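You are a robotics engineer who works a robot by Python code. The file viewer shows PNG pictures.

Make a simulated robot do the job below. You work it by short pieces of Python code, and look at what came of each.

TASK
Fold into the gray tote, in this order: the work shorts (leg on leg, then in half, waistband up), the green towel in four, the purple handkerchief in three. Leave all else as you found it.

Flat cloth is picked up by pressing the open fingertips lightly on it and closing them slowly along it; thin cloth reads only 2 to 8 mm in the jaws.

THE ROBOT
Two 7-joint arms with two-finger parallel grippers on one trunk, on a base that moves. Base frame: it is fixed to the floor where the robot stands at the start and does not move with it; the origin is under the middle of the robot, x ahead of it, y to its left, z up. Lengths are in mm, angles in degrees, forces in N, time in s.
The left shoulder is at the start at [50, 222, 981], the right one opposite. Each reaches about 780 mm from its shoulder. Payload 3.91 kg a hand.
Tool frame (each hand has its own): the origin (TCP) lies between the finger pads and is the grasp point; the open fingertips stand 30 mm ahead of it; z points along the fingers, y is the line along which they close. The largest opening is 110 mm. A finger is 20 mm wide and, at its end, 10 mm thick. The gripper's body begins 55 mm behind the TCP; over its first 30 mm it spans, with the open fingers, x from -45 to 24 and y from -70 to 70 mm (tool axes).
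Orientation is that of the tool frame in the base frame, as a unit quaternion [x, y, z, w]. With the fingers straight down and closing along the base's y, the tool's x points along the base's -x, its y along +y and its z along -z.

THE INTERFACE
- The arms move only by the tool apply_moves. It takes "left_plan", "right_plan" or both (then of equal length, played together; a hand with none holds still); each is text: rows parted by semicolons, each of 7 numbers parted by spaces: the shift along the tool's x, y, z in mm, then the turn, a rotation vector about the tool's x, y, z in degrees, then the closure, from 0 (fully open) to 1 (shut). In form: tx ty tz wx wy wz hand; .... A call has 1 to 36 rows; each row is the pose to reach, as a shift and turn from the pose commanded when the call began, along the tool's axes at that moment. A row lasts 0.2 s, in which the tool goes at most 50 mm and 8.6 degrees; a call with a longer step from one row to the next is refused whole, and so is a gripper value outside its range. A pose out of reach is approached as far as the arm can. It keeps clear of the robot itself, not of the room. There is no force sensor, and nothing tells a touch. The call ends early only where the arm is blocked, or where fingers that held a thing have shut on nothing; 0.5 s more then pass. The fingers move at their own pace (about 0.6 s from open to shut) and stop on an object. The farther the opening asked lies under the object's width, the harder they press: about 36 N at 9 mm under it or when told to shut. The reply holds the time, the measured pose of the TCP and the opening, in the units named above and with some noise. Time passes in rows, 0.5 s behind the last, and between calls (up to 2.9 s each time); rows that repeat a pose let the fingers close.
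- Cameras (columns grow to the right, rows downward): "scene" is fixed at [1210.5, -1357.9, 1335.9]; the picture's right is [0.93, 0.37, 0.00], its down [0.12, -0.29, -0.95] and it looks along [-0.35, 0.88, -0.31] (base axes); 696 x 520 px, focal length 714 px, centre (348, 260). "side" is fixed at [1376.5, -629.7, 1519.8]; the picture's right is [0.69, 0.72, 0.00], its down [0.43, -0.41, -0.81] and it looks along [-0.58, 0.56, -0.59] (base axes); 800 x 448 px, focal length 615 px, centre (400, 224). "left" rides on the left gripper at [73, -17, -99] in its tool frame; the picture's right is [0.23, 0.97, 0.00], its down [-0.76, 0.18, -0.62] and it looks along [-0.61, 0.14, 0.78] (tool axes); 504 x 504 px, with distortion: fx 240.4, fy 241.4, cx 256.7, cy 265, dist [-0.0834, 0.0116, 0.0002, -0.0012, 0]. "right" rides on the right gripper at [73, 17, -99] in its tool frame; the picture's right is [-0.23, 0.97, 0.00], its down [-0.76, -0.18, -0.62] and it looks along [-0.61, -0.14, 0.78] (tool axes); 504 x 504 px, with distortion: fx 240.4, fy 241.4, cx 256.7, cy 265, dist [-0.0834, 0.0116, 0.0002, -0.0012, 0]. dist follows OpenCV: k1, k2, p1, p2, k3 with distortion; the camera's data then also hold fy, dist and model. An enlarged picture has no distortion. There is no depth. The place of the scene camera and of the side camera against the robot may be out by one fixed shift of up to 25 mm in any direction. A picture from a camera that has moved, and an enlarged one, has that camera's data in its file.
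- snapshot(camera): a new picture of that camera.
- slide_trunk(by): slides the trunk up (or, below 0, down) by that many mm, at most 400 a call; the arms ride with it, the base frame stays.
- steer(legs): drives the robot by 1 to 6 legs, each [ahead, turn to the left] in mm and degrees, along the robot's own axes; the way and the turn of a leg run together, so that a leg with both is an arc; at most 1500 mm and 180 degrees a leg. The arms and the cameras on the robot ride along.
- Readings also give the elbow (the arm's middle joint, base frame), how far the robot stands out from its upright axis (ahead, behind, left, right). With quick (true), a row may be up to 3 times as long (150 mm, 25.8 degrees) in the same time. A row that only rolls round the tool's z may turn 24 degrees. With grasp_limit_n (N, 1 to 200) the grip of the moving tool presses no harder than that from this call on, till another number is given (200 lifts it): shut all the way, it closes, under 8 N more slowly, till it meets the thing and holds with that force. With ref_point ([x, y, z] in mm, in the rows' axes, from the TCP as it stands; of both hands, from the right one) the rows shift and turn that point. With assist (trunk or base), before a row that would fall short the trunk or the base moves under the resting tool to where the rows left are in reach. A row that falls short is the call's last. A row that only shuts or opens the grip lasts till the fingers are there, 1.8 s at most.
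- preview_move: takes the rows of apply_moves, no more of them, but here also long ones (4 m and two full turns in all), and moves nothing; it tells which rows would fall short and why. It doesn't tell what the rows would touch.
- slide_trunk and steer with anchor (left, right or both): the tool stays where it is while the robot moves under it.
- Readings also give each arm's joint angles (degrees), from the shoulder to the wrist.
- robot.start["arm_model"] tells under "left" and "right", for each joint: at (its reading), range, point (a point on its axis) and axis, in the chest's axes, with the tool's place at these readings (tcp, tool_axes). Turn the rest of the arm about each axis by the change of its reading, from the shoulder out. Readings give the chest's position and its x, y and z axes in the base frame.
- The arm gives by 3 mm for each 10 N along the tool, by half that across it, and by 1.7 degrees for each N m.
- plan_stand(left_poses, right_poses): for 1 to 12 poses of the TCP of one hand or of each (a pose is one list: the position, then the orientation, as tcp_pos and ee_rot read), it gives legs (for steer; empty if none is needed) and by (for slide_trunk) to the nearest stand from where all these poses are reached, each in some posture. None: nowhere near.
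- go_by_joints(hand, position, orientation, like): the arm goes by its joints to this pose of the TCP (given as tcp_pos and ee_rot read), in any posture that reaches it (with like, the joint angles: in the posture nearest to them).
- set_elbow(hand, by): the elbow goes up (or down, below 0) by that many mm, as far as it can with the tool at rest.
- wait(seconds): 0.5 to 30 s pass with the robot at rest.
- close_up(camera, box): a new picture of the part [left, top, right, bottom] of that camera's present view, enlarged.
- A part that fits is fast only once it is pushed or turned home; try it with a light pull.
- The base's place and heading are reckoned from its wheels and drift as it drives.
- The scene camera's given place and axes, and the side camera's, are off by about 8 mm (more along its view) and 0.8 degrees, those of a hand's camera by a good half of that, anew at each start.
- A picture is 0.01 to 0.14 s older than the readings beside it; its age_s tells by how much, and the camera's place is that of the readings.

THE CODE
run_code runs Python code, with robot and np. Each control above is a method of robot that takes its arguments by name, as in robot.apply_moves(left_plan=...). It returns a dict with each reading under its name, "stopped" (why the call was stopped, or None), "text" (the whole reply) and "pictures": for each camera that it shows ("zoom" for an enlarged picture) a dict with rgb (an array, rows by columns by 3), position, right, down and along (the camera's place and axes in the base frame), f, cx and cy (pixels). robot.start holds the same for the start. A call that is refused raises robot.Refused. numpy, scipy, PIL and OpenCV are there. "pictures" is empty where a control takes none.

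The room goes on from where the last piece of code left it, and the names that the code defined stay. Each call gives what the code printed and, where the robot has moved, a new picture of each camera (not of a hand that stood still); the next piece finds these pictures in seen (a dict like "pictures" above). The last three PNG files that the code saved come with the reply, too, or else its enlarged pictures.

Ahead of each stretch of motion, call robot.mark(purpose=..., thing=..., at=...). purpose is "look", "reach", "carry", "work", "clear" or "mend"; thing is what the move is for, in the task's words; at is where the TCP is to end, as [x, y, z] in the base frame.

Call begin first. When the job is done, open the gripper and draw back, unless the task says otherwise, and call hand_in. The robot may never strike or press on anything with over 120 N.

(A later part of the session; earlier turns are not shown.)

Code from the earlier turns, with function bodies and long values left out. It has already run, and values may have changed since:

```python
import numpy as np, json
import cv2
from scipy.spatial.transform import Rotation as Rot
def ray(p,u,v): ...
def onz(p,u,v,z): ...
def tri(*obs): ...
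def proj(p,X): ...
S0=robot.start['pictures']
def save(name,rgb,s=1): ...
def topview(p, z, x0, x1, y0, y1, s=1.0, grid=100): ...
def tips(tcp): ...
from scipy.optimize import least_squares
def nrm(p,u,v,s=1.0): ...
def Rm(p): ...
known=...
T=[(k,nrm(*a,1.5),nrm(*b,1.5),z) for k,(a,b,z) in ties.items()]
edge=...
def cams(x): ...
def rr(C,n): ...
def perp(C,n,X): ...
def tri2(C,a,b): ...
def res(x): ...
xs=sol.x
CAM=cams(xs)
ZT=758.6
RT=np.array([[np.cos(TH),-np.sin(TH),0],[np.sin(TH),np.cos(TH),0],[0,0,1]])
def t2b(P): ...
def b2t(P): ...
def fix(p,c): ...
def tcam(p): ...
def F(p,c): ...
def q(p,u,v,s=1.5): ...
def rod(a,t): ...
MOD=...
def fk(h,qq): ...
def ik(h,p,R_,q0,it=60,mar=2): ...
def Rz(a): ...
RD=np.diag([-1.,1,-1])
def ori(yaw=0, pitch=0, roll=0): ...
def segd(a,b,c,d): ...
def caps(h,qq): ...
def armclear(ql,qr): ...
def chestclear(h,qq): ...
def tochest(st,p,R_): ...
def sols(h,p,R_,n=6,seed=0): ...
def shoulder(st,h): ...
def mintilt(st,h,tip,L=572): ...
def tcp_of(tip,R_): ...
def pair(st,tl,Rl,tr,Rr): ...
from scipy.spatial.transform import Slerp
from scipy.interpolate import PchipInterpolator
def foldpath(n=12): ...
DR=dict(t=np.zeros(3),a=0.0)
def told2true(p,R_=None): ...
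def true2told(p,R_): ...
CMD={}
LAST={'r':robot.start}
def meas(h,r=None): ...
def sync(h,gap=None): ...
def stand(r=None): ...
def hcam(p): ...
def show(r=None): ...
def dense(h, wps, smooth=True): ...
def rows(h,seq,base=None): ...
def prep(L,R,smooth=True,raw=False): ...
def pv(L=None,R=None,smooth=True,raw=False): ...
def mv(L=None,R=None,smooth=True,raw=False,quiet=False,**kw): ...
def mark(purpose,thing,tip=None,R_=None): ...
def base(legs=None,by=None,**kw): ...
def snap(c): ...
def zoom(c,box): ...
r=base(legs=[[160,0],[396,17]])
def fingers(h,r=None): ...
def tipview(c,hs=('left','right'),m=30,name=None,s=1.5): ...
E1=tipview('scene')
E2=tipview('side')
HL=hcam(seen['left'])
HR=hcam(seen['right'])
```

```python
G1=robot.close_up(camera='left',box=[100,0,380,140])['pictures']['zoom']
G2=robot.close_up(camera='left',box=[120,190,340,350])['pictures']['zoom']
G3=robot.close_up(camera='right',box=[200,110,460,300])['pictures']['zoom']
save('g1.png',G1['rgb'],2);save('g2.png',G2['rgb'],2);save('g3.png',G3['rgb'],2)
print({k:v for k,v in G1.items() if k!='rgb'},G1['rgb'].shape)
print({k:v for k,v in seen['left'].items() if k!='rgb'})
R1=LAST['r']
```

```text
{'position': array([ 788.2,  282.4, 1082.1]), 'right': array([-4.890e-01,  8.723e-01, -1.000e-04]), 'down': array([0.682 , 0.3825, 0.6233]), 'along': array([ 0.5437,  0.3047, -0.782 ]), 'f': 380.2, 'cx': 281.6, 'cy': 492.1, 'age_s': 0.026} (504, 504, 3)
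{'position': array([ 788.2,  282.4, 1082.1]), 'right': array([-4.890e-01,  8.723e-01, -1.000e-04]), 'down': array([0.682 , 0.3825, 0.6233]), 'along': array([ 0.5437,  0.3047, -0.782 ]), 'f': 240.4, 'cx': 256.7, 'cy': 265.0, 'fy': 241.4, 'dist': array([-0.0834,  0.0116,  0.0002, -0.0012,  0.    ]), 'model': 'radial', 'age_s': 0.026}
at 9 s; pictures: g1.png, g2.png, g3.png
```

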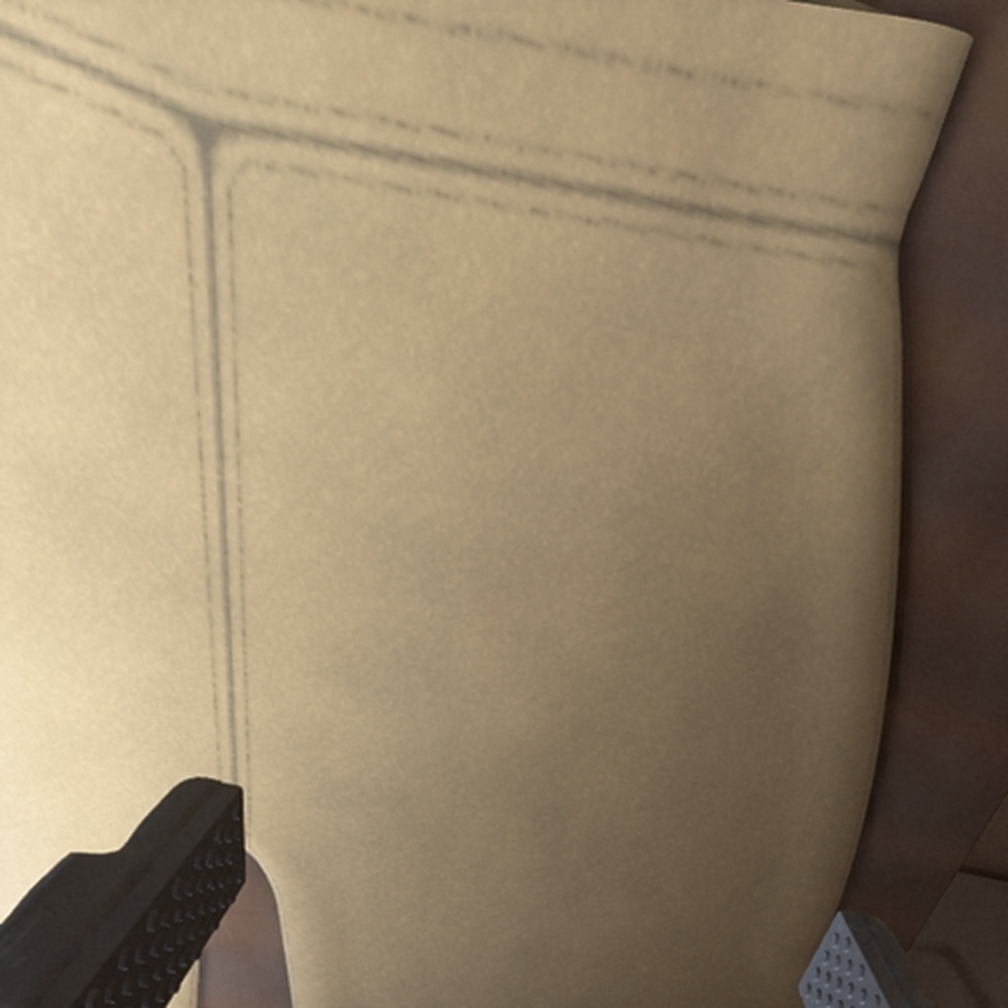

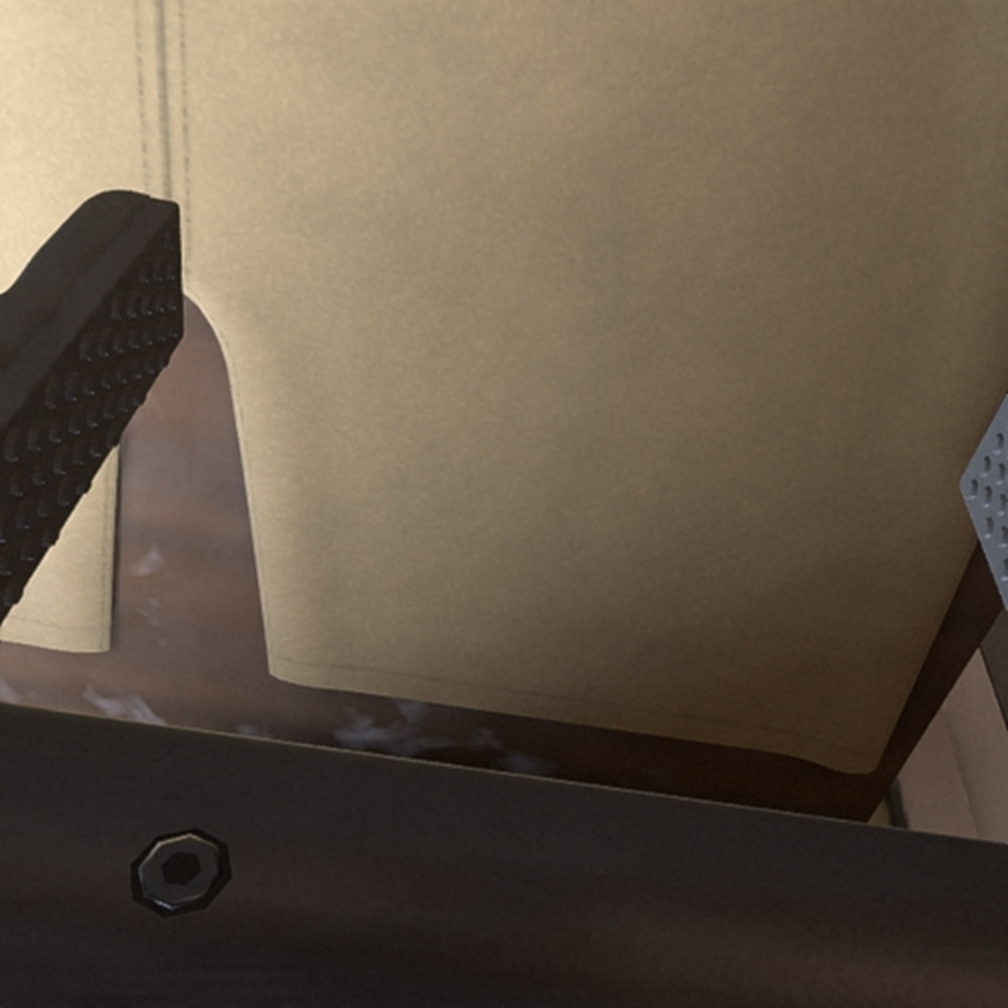

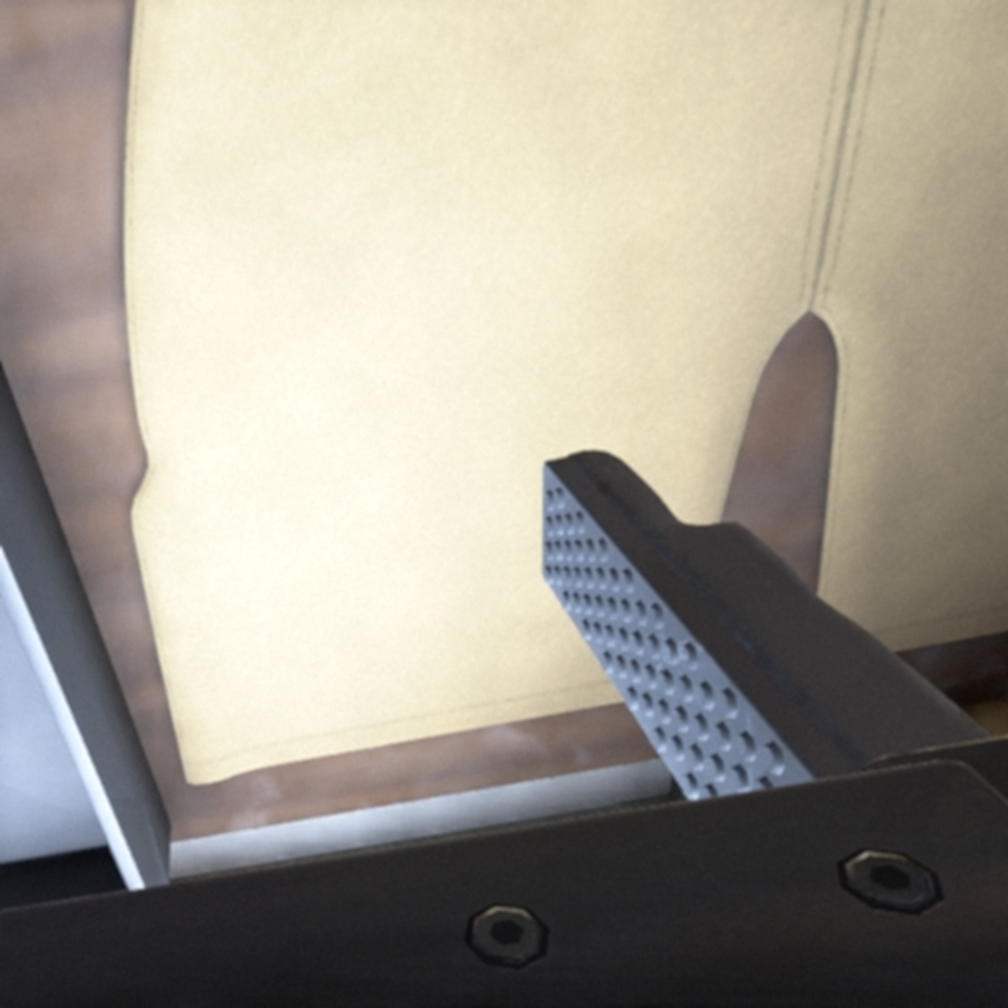

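```python
def toolpose_told(r,h): return np.array(r[h+'_tcp_pos']),Rot.from_quat(r[h+'_ee_rot']).as_matrix()
# observations
FO=[]  # fixed cam sees known told point: cam, nrm, told point, epoch
for c,n,X,s in known: FO.append((c,n,X,0))
def ftold(r,h):
    P,R_=toolpose_told(r,h);g=r[h+'_finger_gap'];return [P+30*R_[:,2]+s*(g/2+5)*R_[:,1] for s in(-1,1)]
fl_=ftold(R1,'left');fr_=ftold(R1,'right')
FO+=[('scene',nrm(E1,279,403,1.5),fl_[0],1),('scene',nrm(E1,248,301,1.5),fl_[1],1),('scene',nrm(E1,720,466,1.5),fr_[0],1),('scene',nrm(E1,646,330,1.5),fr_[1],1),('side',nrm(E2,470,538,1.5),fr_[0],1),('side',nrm(E2,590,364,1.5),fr_[1],1)]
def nrmh(p,u,v,s=1):
    o,d=ray(p,(u+.5)/s-.5,(v+.5)/s-.5);q_=Rm(p).T@d;return q_[:2]/q_[2]
HO={'junc':[('left',G1,nrmh(G1,207,135,2),1)],'w_far':[('left',G1,nrmh(G1,972,37,2),1)],'fl_in':[('left',G2,nrmh(G2,271,677,2),1)],'nl_in':[('left',G2,nrmh(G2,109,652,2),1)],'fl_out':[('left',G2,nrmh(G2,878,769,2),1)],'crotch':[('right',G3,nrmh(G3,811,311,2),1)]}
HF=[('left',G2,nrmh(G2,178,204,2),[10,-55,30]),('left',G2,nrmh(G2,183,337,2),[-10,-55,30]),('left',G1,nrmh(G1,840,912,2),[10,55,30]),('left',G2,nrmh(G2,961,485,2),[-10,55,30]),
    ('right',G3,nrmh(G3,545,462,2),[10,55,30]),('right',G3,nrmh(G3,545,578,2),[-10,55,30]),('right',G3,nrmh(seen['right'],161,229),[10,-55,30]),('right',G3,nrmh(seen['right'],174,254),[-10,-55,30])]
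HE=[('left',S0['left'],nrmh(S0['left'],250,471,1.5)),('left',S0['left'],nrmh(S0['left'],490,462,1.5)),('right',S0['right'],nrmh(S0['right'],1207-756,445,1.5)),('right',S0['right'],nrmh(S0['right'],1340-756,392,1.5)),('right',S0['right'],nrmh(S0['right'],1511-756,322,1.5))]
piv=np.array([547,56,0.])
def dr(x,e):
    if e==0:return np.eye(3),np.zeros(3)
    M=Rz(x[20]);return M,piv-M@piv+[x[18],x[19],0]
def hc(x,h,p,e):
    k=21 if h=='left' else 27;R_=Rm(p);M,t=dr(x,e)
    return M@(np.array(p['position'])+R_@x[k:k+3])+t,M@R_@Rot.from_rotvec(np.radians(x[k+3:k+6])).as_matrix()
def trin(L):
    A=np.zeros((3,3));bb=np.zeros(3)
    for C,n in L:
        o,d=rr(C,n);M=np.eye(3)-np.outer(d,d);A+=M;bb+=M@o
    return np.linalg.solve(A,bb)
PTS={}
def res2(x):
    C=cams(x);r=[]
    for i in(0,1): r+=list(x[6*i:6*i+3]/6)+list(x[6*i+3:6*i+6]/0.5)
    r+=list(x[12:15]/12)+list(x[18:20]/20)+[x[20]/1.5]
    for k in(21,27): r+=list(x[k:k+3]/3)+list(x[k+3:k+6]/0.35)
    for c,n,X,e in FO:
        M,t=dr(x,e);r+=list(perp(C[c],n,M@X+t)/1.2)
    for k,a,b,z in T:
        L=[(C['scene'],a),(C['side'],b)]+[(hc(x,h,p,e),n) for h,p,n,e in HO.get(k,[])]
        X=trin(L);PTS[k]=X;s=2.5 if k in('fl_in','fl_out','nl_in','w_far','w_near') else 1.0
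        for c_,n in L: r+=list(perp(c_,n,X)/s)
        if z is not None: r.append((X[2]-x[15])/(1.0 if k=='tc_ff' else 2))
        elif k in('junc','crotch'): r.append((X[2]-x[15]-4)/1.5)
    for h,p,n,Xt in HF:
        P,R_=toolpose_told(R1,h);r+=list(perp(hc(x,h,p,0),n,P+R_@Xt)/0.8)
    nn=np.array([np.cos(np.radians(x[16])),np.sin(np.radians(x[16]))])
    for C_,n in [(C[c],n) for c,n in edge]+[(hc(x,h,p,0),n) for h,p,n in HE]:
        o,d=rr(C_,n);P=o+d*(x[15]-o[2])/d[2]; r.append((P[:2]@nn-x[17])/1.3)
    return np.array(r)
sol=least_squares(res2,np.r_[xs,np.zeros(15)]);x2=sol.x;res2(x2)
np.set_printoptions(suppress=True,linewidth=160)
print(x2.round(2),np.abs(sol.fun).max(),sol.cost);print(np.sqrt(np.diag(np.linalg.inv(sol.jac.T@sol.jac))).round(2))
for k,X in PTS.items():print(k,b2t(X).round(1))
```

```text
[  0.23  -1.72   2.4   -0.14  -0.17  -0.52  -2.6    4.33  -4.75  -0.01   0.08   0.18  -9.5   10.45  -9.4  758.78  16.84 636.97 -10.71   2.27   0.44   3.49
  -5.08   2.61  -0.18  -0.1    0.03   2.15   3.26   7.73   0.29  -0.03   0.02] 2.5763459755969085 19.51453078161669
[4.26 4.6  4.34 0.09 0.1  0.14 4.18 4.51 4.43 0.13 0.16 0.18 6.09 4.73 4.89 1.08 0.15 1.03 2.12 3.1  0.22 0.9  0.66 0.81 0.17 0.28 0.18 0.77 0.7  0.9  0.19
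 0.23 0.15]
tc_ff [638.  273.5 758.7]
w_far [732.5 137.9 769. ]
junc [792.7 -58.7 763.4]
w_near [ 730.7 -253.6  769. ]
crotch [1021.1  -61.4  763.3]
fl_in [1210.1  -25.5  763.3]
fl_out [1211.5  257.6  767.5]
nl_in [1210.8  -94.3  763.3]
tc_bf [1265.9  280.4  758.2]
hk1 [ 733.  -492.2  768.6]
hk2 [ 766.8 -498.6  762.3]
wV [750.5 -60.1 765.5]
at 9 s; pictures: none, as the robot has not moved
```

```python
CAM=cams(x2);ZT=758.8
M,t=dr(x2,1);DR['a']=x2[20];DR['t']=b2t(t)
HC={'left':x2[21:27].copy(),'right':x2[27:33].copy()}
def hcam(p,h):
    R_=Rm(p);c=HC[h];pos=np.array(p['position'])+R_@c[:3];R_=Rz(DR['a'])@RT.T@R_@Rot.from_rotvec(np.radians(c[3:])).as_matrix()
    q_=dict(p);q_['position']=told2true(pos);q_['right'],q_['down'],q_['along']=R_.T;return q_
def C_(p,c): return F(p,c) if c in CAM else hcam(p,c)
def snap(c): return C_(robot.snapshot(camera=c)['pictures'][c],c)
def zoom(c,box): return C_(robot.close_up(camera=c,box=[int(b) for b in box])['pictures']['zoom'],c)
sync('left');sync('right');show()
Rl0=ori(5,12);Rr0=ori(-25,-20)
def lowoff(R_,g=0): return abs(R_[2,0])*10+abs(R_[2,1])*(g/2+10)
G0=60
inL=np.array([1145,200,0.]);inR=np.array([757,90,0.])   # inner finger's inner face
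cL=inL+G0/2*Rl0[:,1];cR=inR+G0/2*Rr0[:,1];cL[2]=759+lowoff(Rl0);cR[2]=759+lowoff(Rr0)
print(cL,cR)
up=np.array([0,0,1.])
WL=[(6,[1060,190,900],ori(3,8),80),(6,cL+35*up,Rl0,G0)]
WR=[(5,[860,-130,940],ori(-10,-10),90),(5,[790,70,840],Rr0,G0),(2,cR+35*up,Rr0,G0)]
def foldwp(n=20,zl=14,zr=14):
    L=[];R_=[]
    l0=inL+[0,3,cL[2]];r0=inR+[1,3,cR[2]]
    for s in np.linspace(0,1,n+1)[1:]:
        a=np.pi*s;w=(1-np.cos(a))/2
        L.append([np.array([1145,-60+(l0[1]+60)*np.cos(a),l0[2]+zl*s+185*np.sin(a)]),ori(5-42*w,12+28*w),0])
        R_.append([np.array([r0[0],-59+(r0[1]+59)*np.cos(a),r0[2]+zr*s+110*np.sin(a)]),ori(-25+25*w,-20-5*w),0])
    return L,R_
fL,fR=foldwp(18)
r=pv(dense('left',WL)+[[cL,Rl0,G0]]+fL,dense('right',WR)+[[cR,Rr0,G0]]+fR,raw=True)
```

```text
t 9.2 stopped stopped in leg 2: the robot was blocked (the scanner: something stands in the base's way); the commanded pose is now the measured one stand (np.float64(529.6), np.float64(-100.5), np.float64(-0.86), 49.9)
  left tip [898.7  63.7 953.6] dev [0. 0. 0.] ang 0.0 gap 109.9 q [105, 47, -78, 114, -71, 106, -108] elbow [ 796.  320. 1090.]
  right tip [ 950.  -304.1 1027.3] dev [0. 0. 0.] ang 0.0 gap 109.9 q [111, 42, -77, 93, -71, 115, -122] elbow [ 794. -510. 1119.]
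[1142.38532772  229.88584094  761.07911691] [769.67854785 117.18923361 762.42020143]
left max step [45.2  4.4] rows 31
right max step [49.2  3.6] rows 31
left hand would fall short: row 31 (row 31: joint 2 at its end (1 is at the shoulder); short by 6.0 mm and 0.0 degrees; the last pose is in reach with the trunk moved by -50.0 mm; with assist the robot looks for a place from which the rows are in reach)
at 9 s; pictures: scene, side
```

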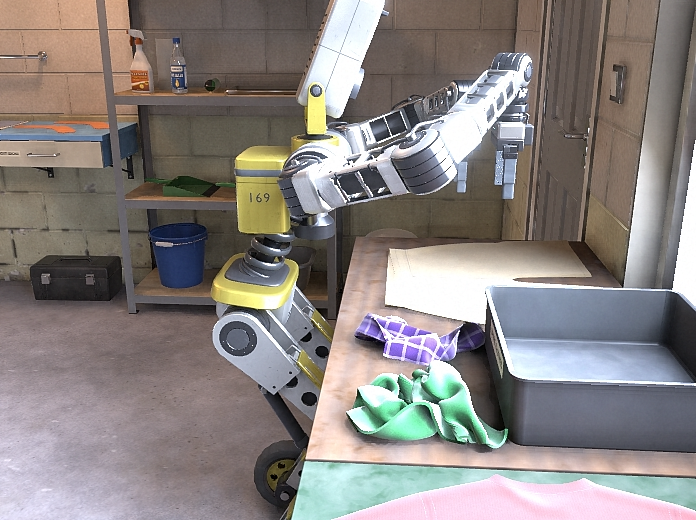

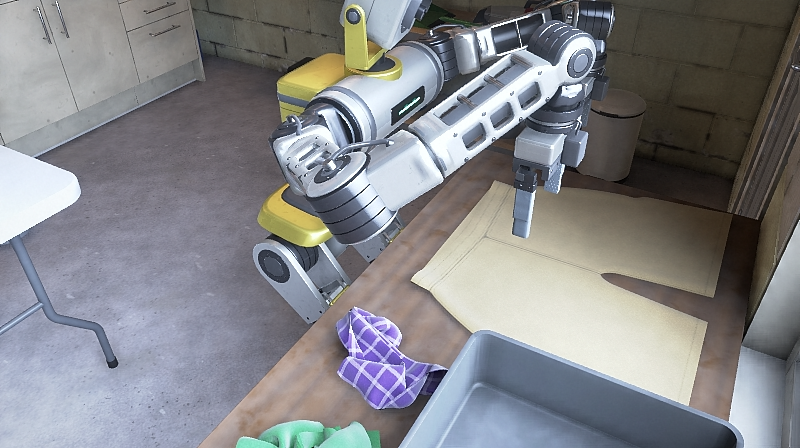

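```python
inL=np.array([1140,200,0.]);cL=inL+G0/2*Rl0[:,1];cL[2]=759+lowoff(Rl0)
WL=[(6,[1060,190,900],ori(3,8),80),(7,cL+30*up,Rl0,G0)]
WR=[(6,[860,-130,940],ori(-10,-10),90),(5,[790,70,840],Rr0,G0),(2,cR+30*up,Rr0,G0)]
mark('reach','work shorts',cL,Rl0)
r=mv(WL,WR)
```

```text
Traceback (most recent call last):
  File "code21", line 6, in <module>
    r=mv(WL,WR)
  File "code15", line 71, in mv
    if not kw.get('quick'): assert mx[0]<=50 and mx[1]<=8.6,(h,mx)
                                   ^^^^^^^^^^^^^^^^^^^^^^^^
AssertionError: ('right', [np.float64(50.02516548715397), np.float64(3.6023764356164993)])
at 9 s; pictures: none, as the robot has not moved
```

```python
WL=[(7,[1060,190,900],ori(3,8),80),(7,cL+30*up,Rl0,G0)]
WR=[(7,[860,-130,940],ori(-10,-10),90),(5,[790,70,840],Rr0,G0),(2,cR+30*up,Rr0,G0)]
r=mv(WL,WR)
```

```text
Traceback (most recent call last):
  File "code22", line 4, in <module>
    r=mv(WL,WR)
  File "code15", line 71, in mv
    if not kw.get('quick'): assert mx[0]<=50 and mx[1]<=8.6,(h,mx)
                                   ^^^^^^^^^^^^^^^^^^^^^^^^
AssertionError: ('right', [np.float64(50.7956100048427), np.float64(3.6023764356164993)])
at 9 s; pictures: none, as the robot has not moved
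```

```python
def curve(h,wps,start=None,ease=0.35):
    st=start or CMD[h];P=[st[0]];Rs=[st[1]];G=[st[2]];D=[0]
    for p,R_,g in wps:
        p=P[-1] if p is None else np.array(p,float);R_=Rs[-1] if R_ is None else R_;g=G[-1] if g is None else g
        D.append(D[-1]+max(np.linalg.norm(p-P[-1]),5.8*np.degrees(Rot.from_matrix(Rs[-1].T@R_).magnitude()),abs(g-G[-1]),1e-3));P.append(p);Rs.append(R_);G.append(g)
    D=np.array(D);fp=PchipInterpolator(D,np.array(P)) if len(D)>2 else (lambda s:np.stack([np.interp(s,D,np.array(P)[:,i]) for i in range(3)],1))
    sl=Slerp(D,Rot.from_matrix(np.array(Rs)))
    ss=np.linspace(0,D[-1],400);pp=fp(ss);rr_=sl(ss)
    ds=np.maximum.reduce([np.linalg.norm(np.diff(pp-30*rr_.as_matrix()[:,:,2],axis=0),axis=1),5.8*np.degrees((rr_[:-1].inv()*rr_[1:]).magnitude()),np.abs(np.diff(np.interp(ss,D,G))),np.full(399,1e-6)])
    A=np.r_[0,np.cumsum(ds)]
    def at(n):
        t=np.arange(1,n+1)/n;t=(1-ease)*t+ease*(1-np.cos(np.pi*t))/2
        s=np.clip(np.interp(t*A[-1],A,ss),0,D[-1])
        return [[a,b,c] for a,b,c in zip(fp(s),sl(s).as_matrix(),np.interp(s,D,G))]
    return A[-1],at
def plan(L=None,R=None,v=36,sl=None,sr=None):
    cs={h:curve(h,w,s) for h,w,s in(('left',L,sl),('right',R,sr)) if w}
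    n=max(1,int(np.ceil(max(c[0] for c in cs.values())/v)))
    return [cs[h][1](n) if h in cs else None for h in('left','right')]
def go(L=None,R=None,v=36,**kw): return mv(*plan(L,R,v),raw=True,**kw)
def chk(L=None,R=None,v=36): return pv(*plan(L,R,v),raw=True)
WL=[([1060,190,900],ori(3,8),80),(cL+30*up,Rl0,G0)]
WR=[([860,-130,940],ori(-10,-10),90),([790,70,840],Rr0,G0),(cR+30*up,Rr0,G0)]
r=go(WL,WR)
```

```text
t 12.9 stopped None stand (np.float64(529.6), np.float64(-100.5), np.float64(-0.86), 49.7)
  left tip [1137.3  229.7  790.6] dev [-0.1 -0.2 -0.5] ang 0.1 gap 58.8 q [87, 43, -90, 63, -96, 76, -154] elbow [ 815.  307. 1019.]
  right tip [769.1 117.3 792.7] dev [-0.6  0.1  0.3] ang 0.3 gap 59.0 q [98, -23, -103, 76, -60, 67, -65] elbow [ 845. -196. 1064.]
at 13 s; pictures: scene, right, left, side
```

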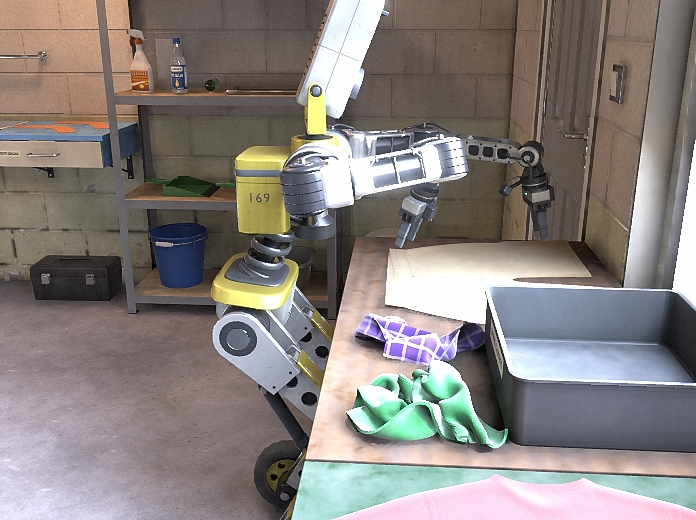

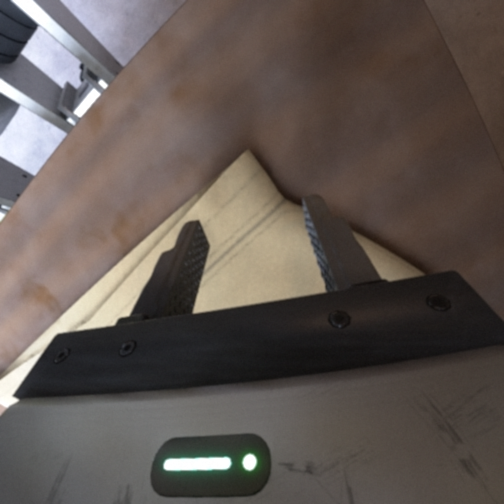

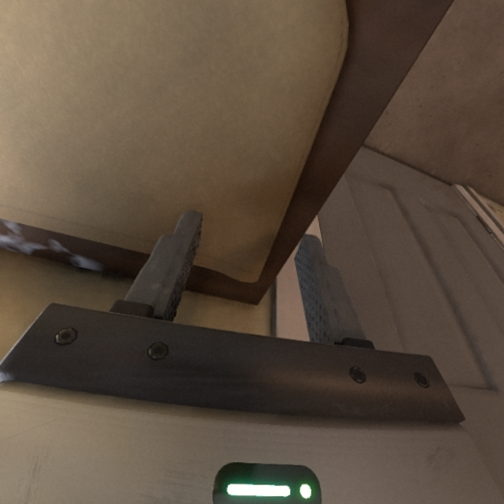

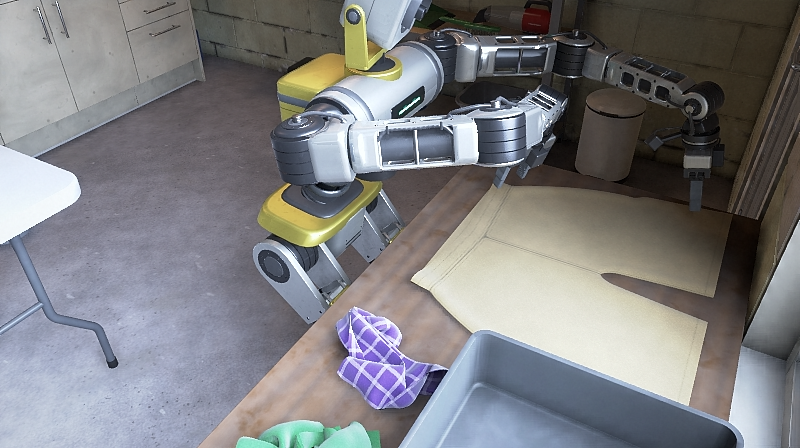

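```python
def foot(im,tip,R_,g,x1,y1,s,col=(0,255,255)):
    for sg in(-1,1):
        pts=[tip+R_@np.array([a,sg*b,0]) for a,b in[(-10,g/2),(10,g/2),(10,g/2+10),(-10,g/2+10)]]
        cv2.polylines(im,[np.array([[(y1-p[1])*s,(x1-p[0])*s] for p in pts]).round().astype(np.int32)],True,col,1)
def local(cam,c,z,half=100,s=2.5,feet=(),grid=50):
    im=topview(cam,z,c[0]-half,c[0]+half,c[1]-half,c[1]+half,s,grid)
    for tip,R_,g in feet: foot(im,np.array(tip),R_,g,c[0]+half,c[1]+half,s)
    return im
HL=hcam(seen['left'],'left');HR=hcam(seen['right'],'right')
save('top.png',np.hstack([local(HL,cL,ZT+6,feet=[(cL,Rl0,59)]),local(HR,cR,ZT+6,feet=[(cR,Rr0,59)])]))
```

```text
at 13 s; pictures: top.png
```

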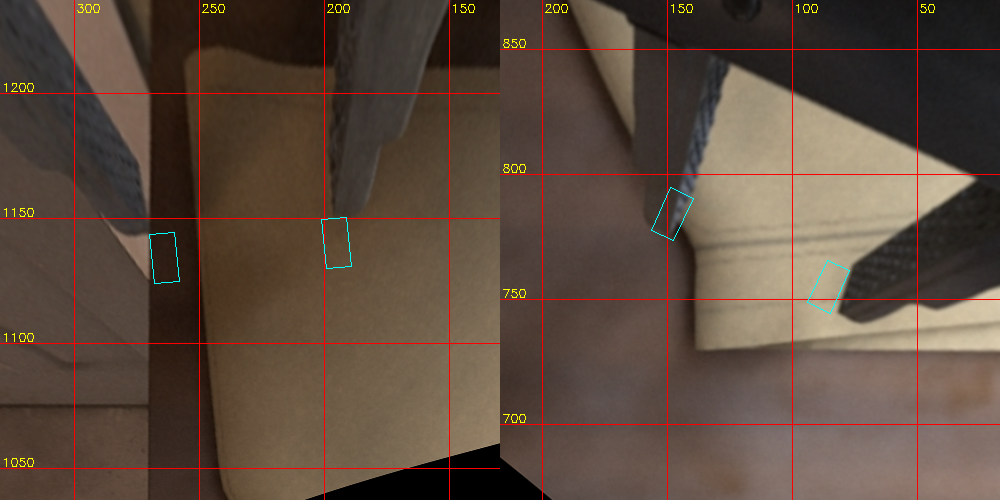

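```python
r=go([(cL,None,None)],[(cR,None,None)],v=10)
za=zoom('left',[130,120,390,340]);zb=zoom('right',[130,110,390,330])
save('z.png',np.hstack([za['rgb'],zb['rgb']]))
```

```text
t 13.9 stopped None stand (np.float64(529.6), np.float64(-100.5), np.float64(-0.86), 50.0)
  left tip [1137.7  229.6  763.7] dev [ 0.3 -0.3  2.6] ang 0.3 gap 58.8 q [84, 43, -90, 62, -97, 73, -154] elbow [ 815.  304. 1008.]
  right tip [769.2 117.1 766. ] dev [-0.4 -0.1  3.6] ang 0.4 gap 59.0 q [95, -23, -106, 75, -61, 65, -66] elbow [ 845. -193. 1048.]
at 14 s; pictures: scene, right, left, side, z.png
```

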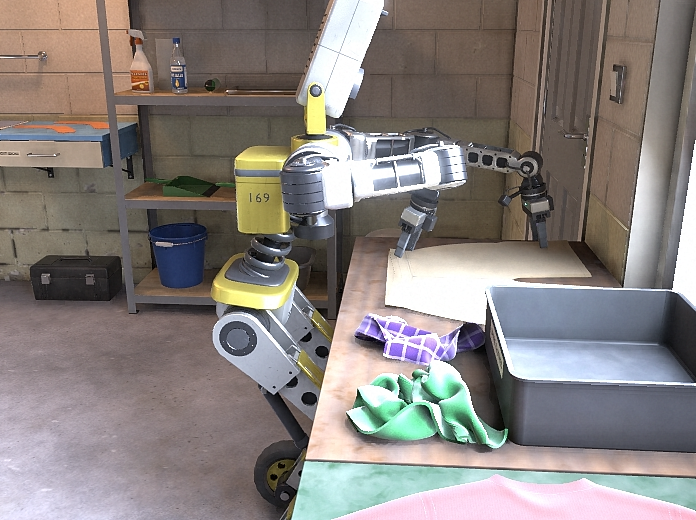

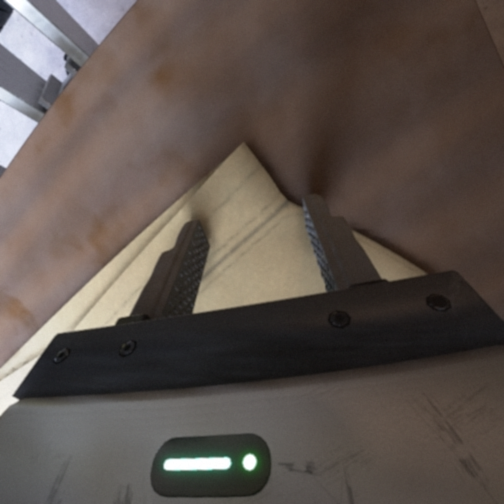

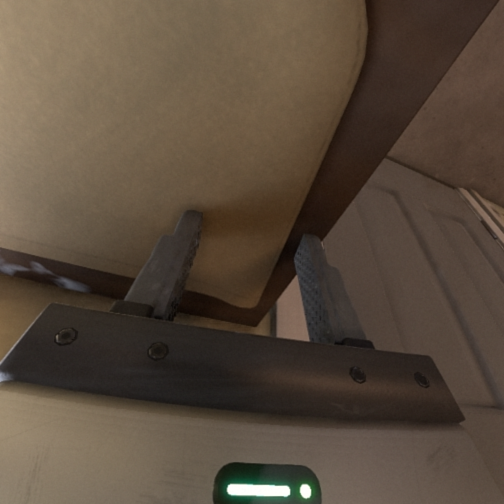

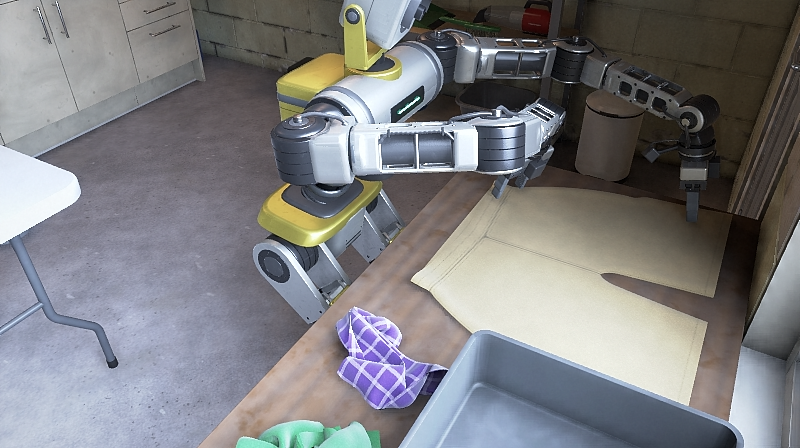

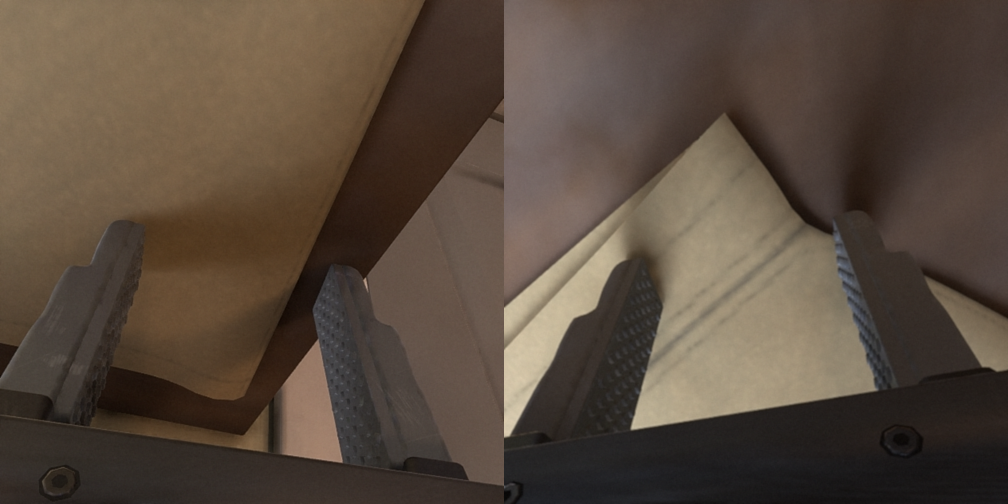

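```python
def pinchseq(h,pin=0,n=10,gend=6,hold=2):
    # pin=-1: the -y finger stays put; +1: the +y finger; 0: symmetric
    P,R_,g0=CMD[h];ax=R_[:,1].copy();out=[]
    for g in np.linspace(g0,0,n+1)[1:]:
        out.append([P+pin*ax*(g0-max(g,gend))/2,R_,g])
    return out+[out[-1]]*hold
mark('work','work shorts',inL+[0,3,762],Rl0)
r=mv(pinchseq('left',-1),pinchseq('right',-1),raw=True)
za=zoom('left',[130,120,390,340]);zb=zoom('right',[130,110,390,330])
save('z.png',np.hstack([za['rgb'],zb['rgb']]))
save('z2.png',zoom('side',[440,140,760,300])['rgb'],1.3)
```

```text
t 21.5 stopped None stand (np.float64(529.6), np.float64(-100.5), np.float64(-0.86), 49.7)
  left tip [1139.5  202.   763.9] dev [-0.2 -1.   2.8] ang 0.5 gap 4.1 q [84, 41, -91, 63, -98, 74, -151] elbow [ 823.  295. 1007.]
  right tip [760.   94.5 766.4] dev [1.7 1.8 4. ] ang 0.6 gap 7.0 q [97, -19, -106, 84, -63, 62, -63] elbow [ 854. -214. 1057.]
at 22 s; pictures: scene, right, left, side, z.png, z2.png
```

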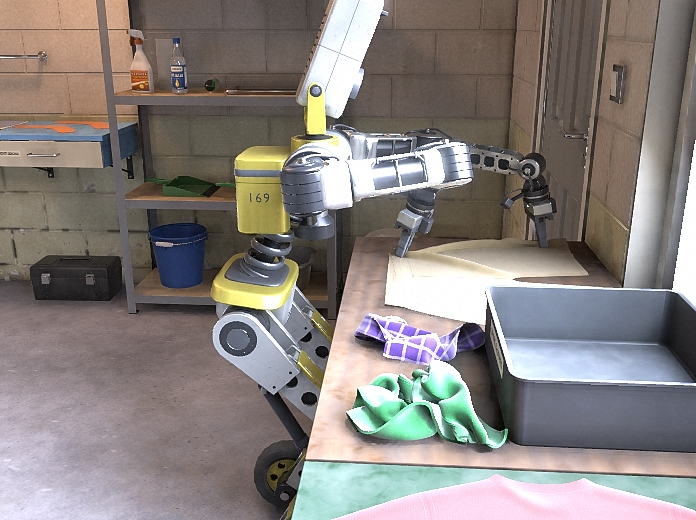

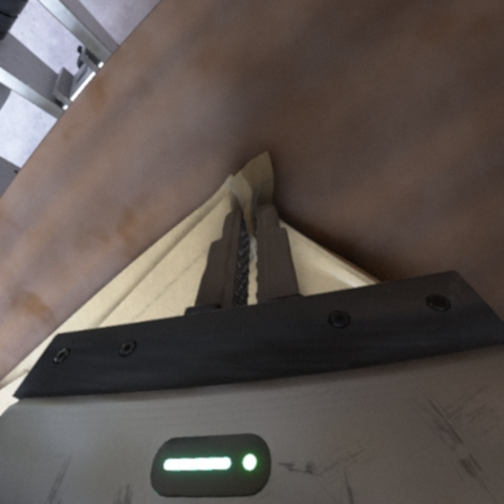

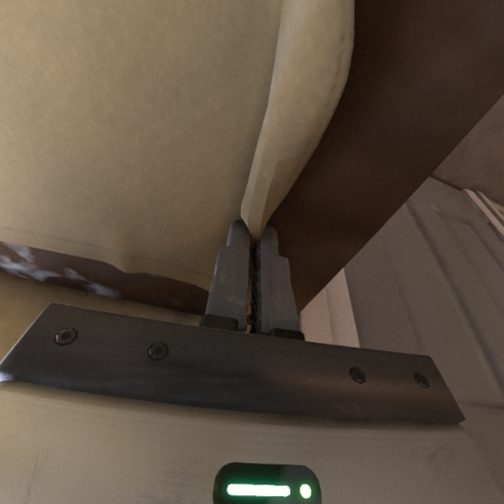

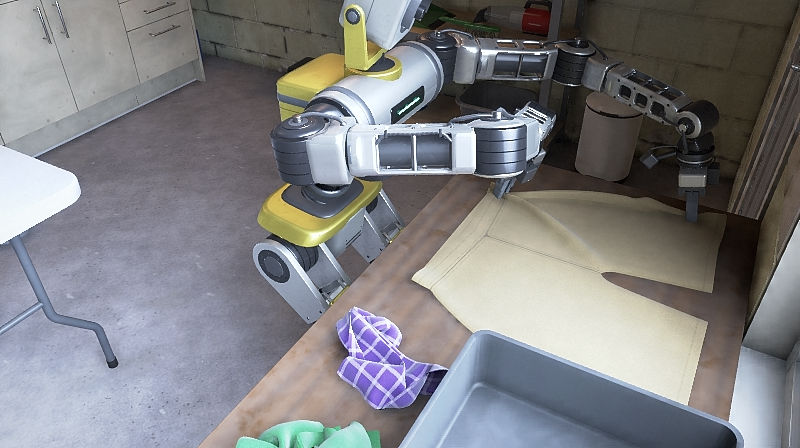

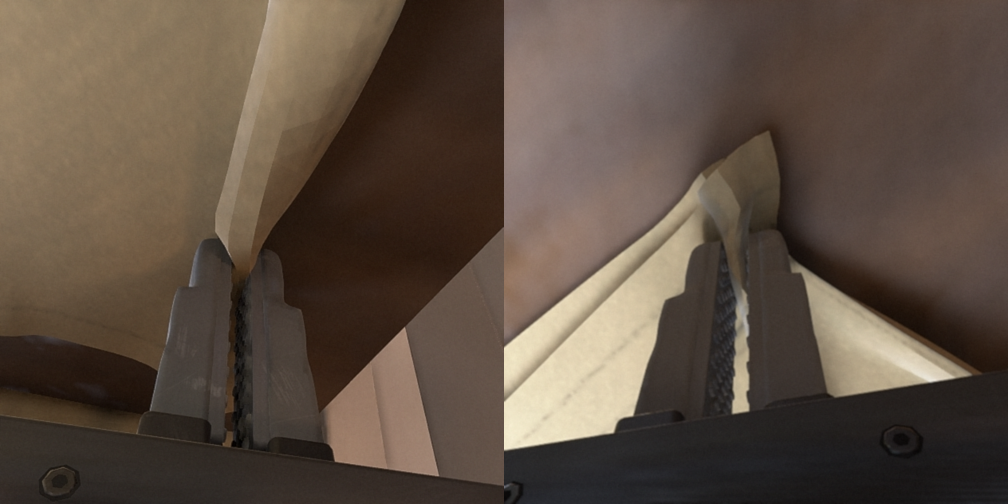

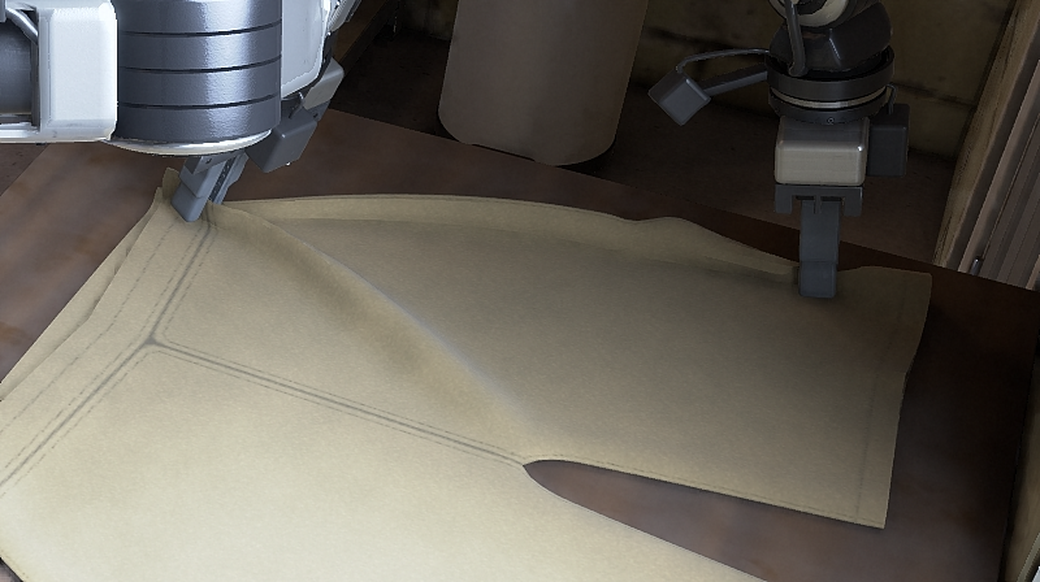

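```python
l0=CMD['left'][0].copy();r0=CMD['right'][0].copy()
def foldwp(ss,zl=18,zr=16):
    L=[];R_=[]
    for s in ss:
        a=np.pi*s;w=(1-np.cos(a))/2
        L.append([np.array([l0[0],-60+(l0[1]-3+60)*np.cos(a),l0[2]+zl*s+220*np.sin(a)]),ori(5-47*w,12+34*w),0])
        R_.append([np.array([r0[0]+1,-59+(r0[1]+59)*np.cos(a),r0[2]+zr*s+125*np.sin(a)]),ori(-25+25*w,-20-5*w),0])
    return L,R_
fL,fR=foldwp(np.linspace(0,1,29)[1:])
r=pv(fL,fR,raw=True)
if 'short' not in r['text']:
    mark('work','work shorts',fL[-1][0],fL[-1][1])
    r=mv(fL[:14],fR[:14],raw=True)
```

```text
left max step [28.3  3.2] rows 28
right max step [16.8  1.4] rows 28
every row is in reach
t 24.8 stopped None stand (np.float64(529.6), np.float64(-100.5), np.float64(-0.86), 49.0)
  left tip [1139.   -60.8  989.9] dev [-0.8 -0.8 -0.2] ang 0.4 gap 4.1 q [105, 18, -84, 70, -96, 81, -145] elbow [ 863.  188. 1107.]
  right tip [759.3 -59.  896.1] dev [-0.   0.   0.7] ang 0.5 gap 4.3 q [108, 11, -92, 111, -52, 78, -73] elbow [ 860. -366. 1119.]
at 25 s; pictures: scene, right, left, side
```

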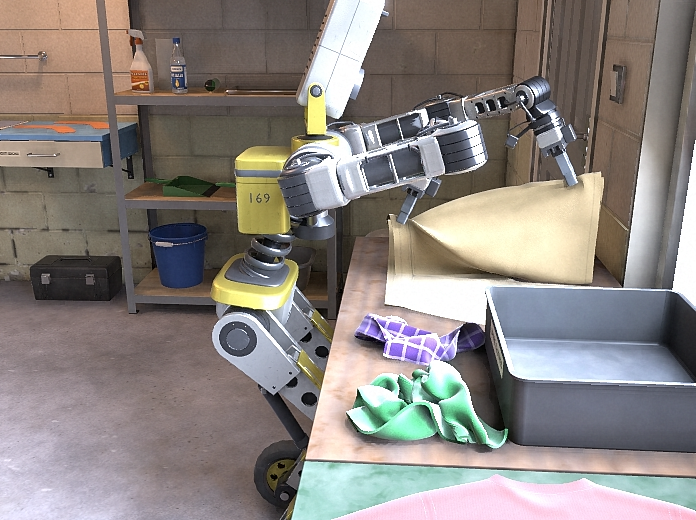

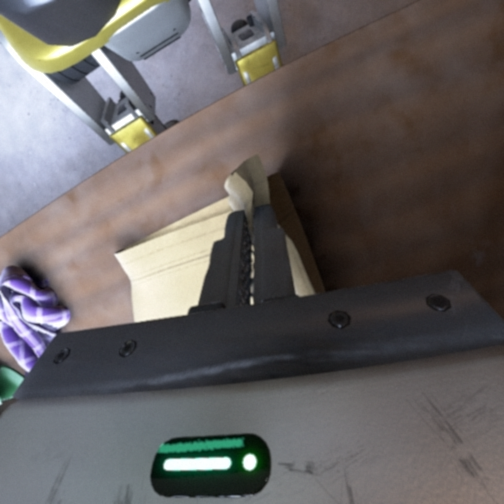

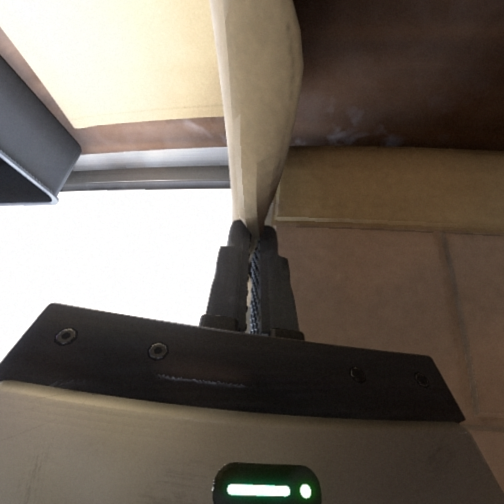

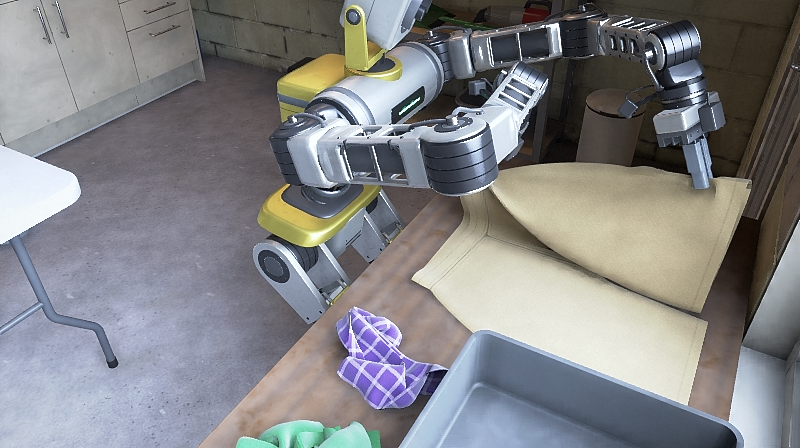

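```python
za=zoom('scene',[370,150,630,340]);zb=zoom('side',[400,140,780,360])
save('za.png',za['rgb'],1.4);save('zb.png',zb['rgb'],1.4)
```

```text
at 26 s; pictures: za.png, zb.png
```

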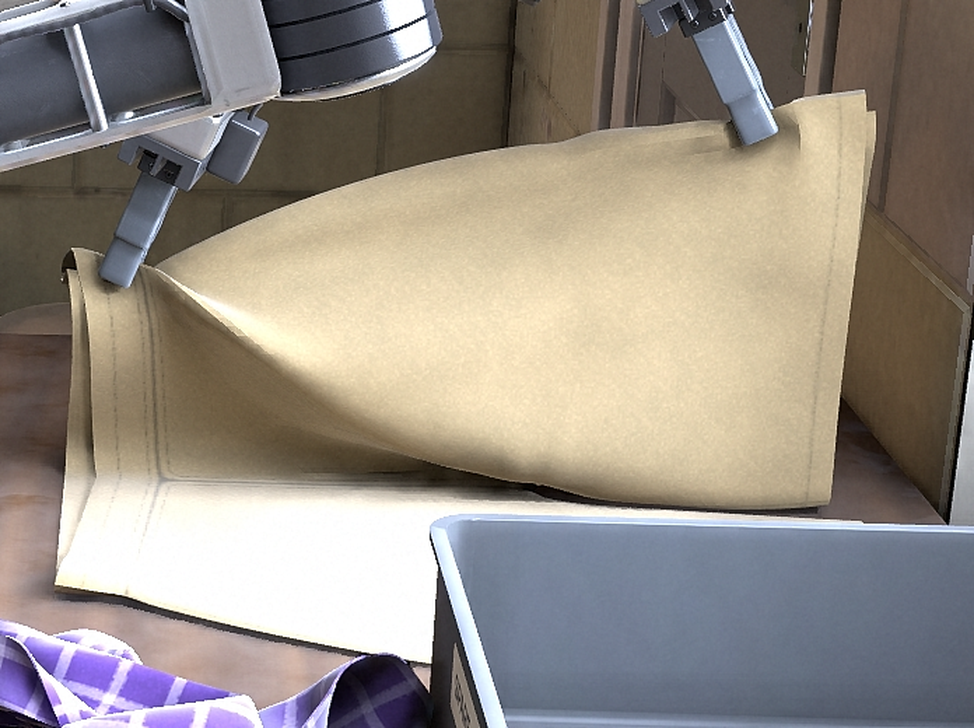

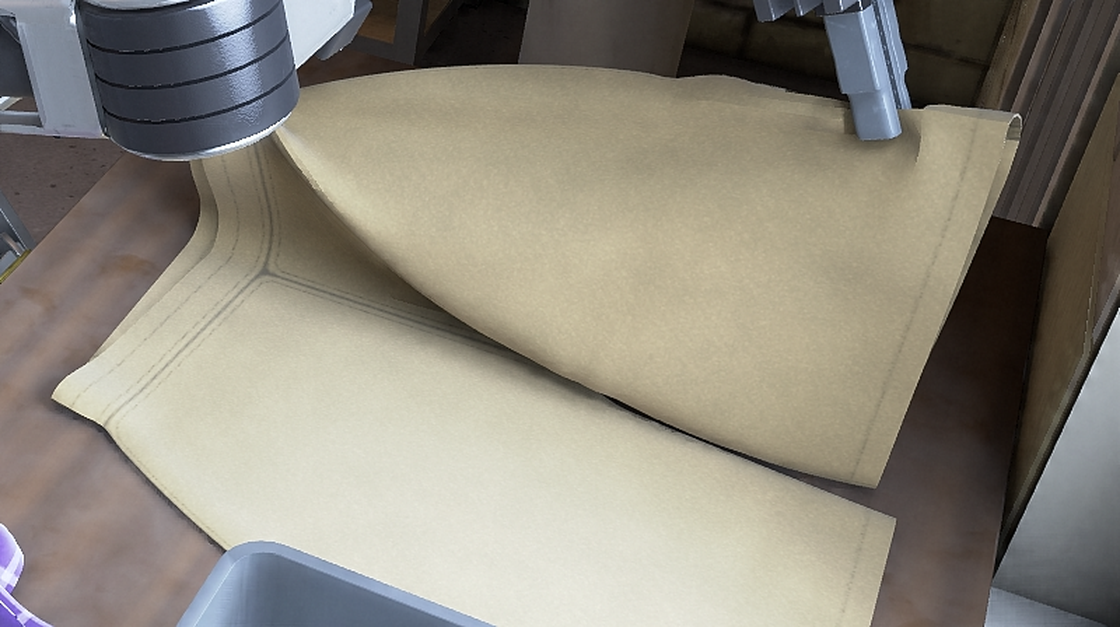

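```python
L=[];R_=[]
for s in np.linspace(0.5,1,17)[1:]:
    a=np.pi*s;w=(1-np.cos(a))/2;k=min(1,(s-0.5)/0.15)
    L.append([np.array([l0[0],-60+260*np.cos(a),l0[2]+20*s+(220+18*k)*np.sin(a)]),ori(5-47*w,12+34*w),0])
    R_.append([np.array([r0[0]+1,-59+151*np.cos(a),r0[2]+16*s+(125+11*k)*np.sin(a)]),ori(-25+25*w,-20-5*w),0])
r=pv(L,R_,raw=True)
if 'short' not in r['text']:
    r=mv(L,R_,raw=True)
    za=zoom('scene',[370,150,630,340]);zb=zoom('side',[400,160,780,420])
    save('za.png',za['rgb'],1.4);save('zb.png',zb['rgb'],1.4)
```

```text
left max step [25.   2.8] rows 16
right max step [14.7  1.2] rows 16
every row is in reach
t 30.0 stopped None stand (np.float64(529.6), np.float64(-100.5), np.float64(-0.86), 50.3)
  left tip [1137.5 -321.2  782.7] dev [-2.2 -1.2  1.6] ang 0.3 gap 4.1 q [80, -15, -95, 43, -115, 38, -152] elbow [859.  21. 980.]
  right tip [ 761.2 -210.2  780.4] dev [ 1.9 -0.2  2. ] ang 0.4 gap 4.3 q [93, 37, -104, 126, -70, 80, -96] elbow [ 826. -492. 1039.]
at 30 s; pictures: scene, right, left, side, za.png, zb.png
```

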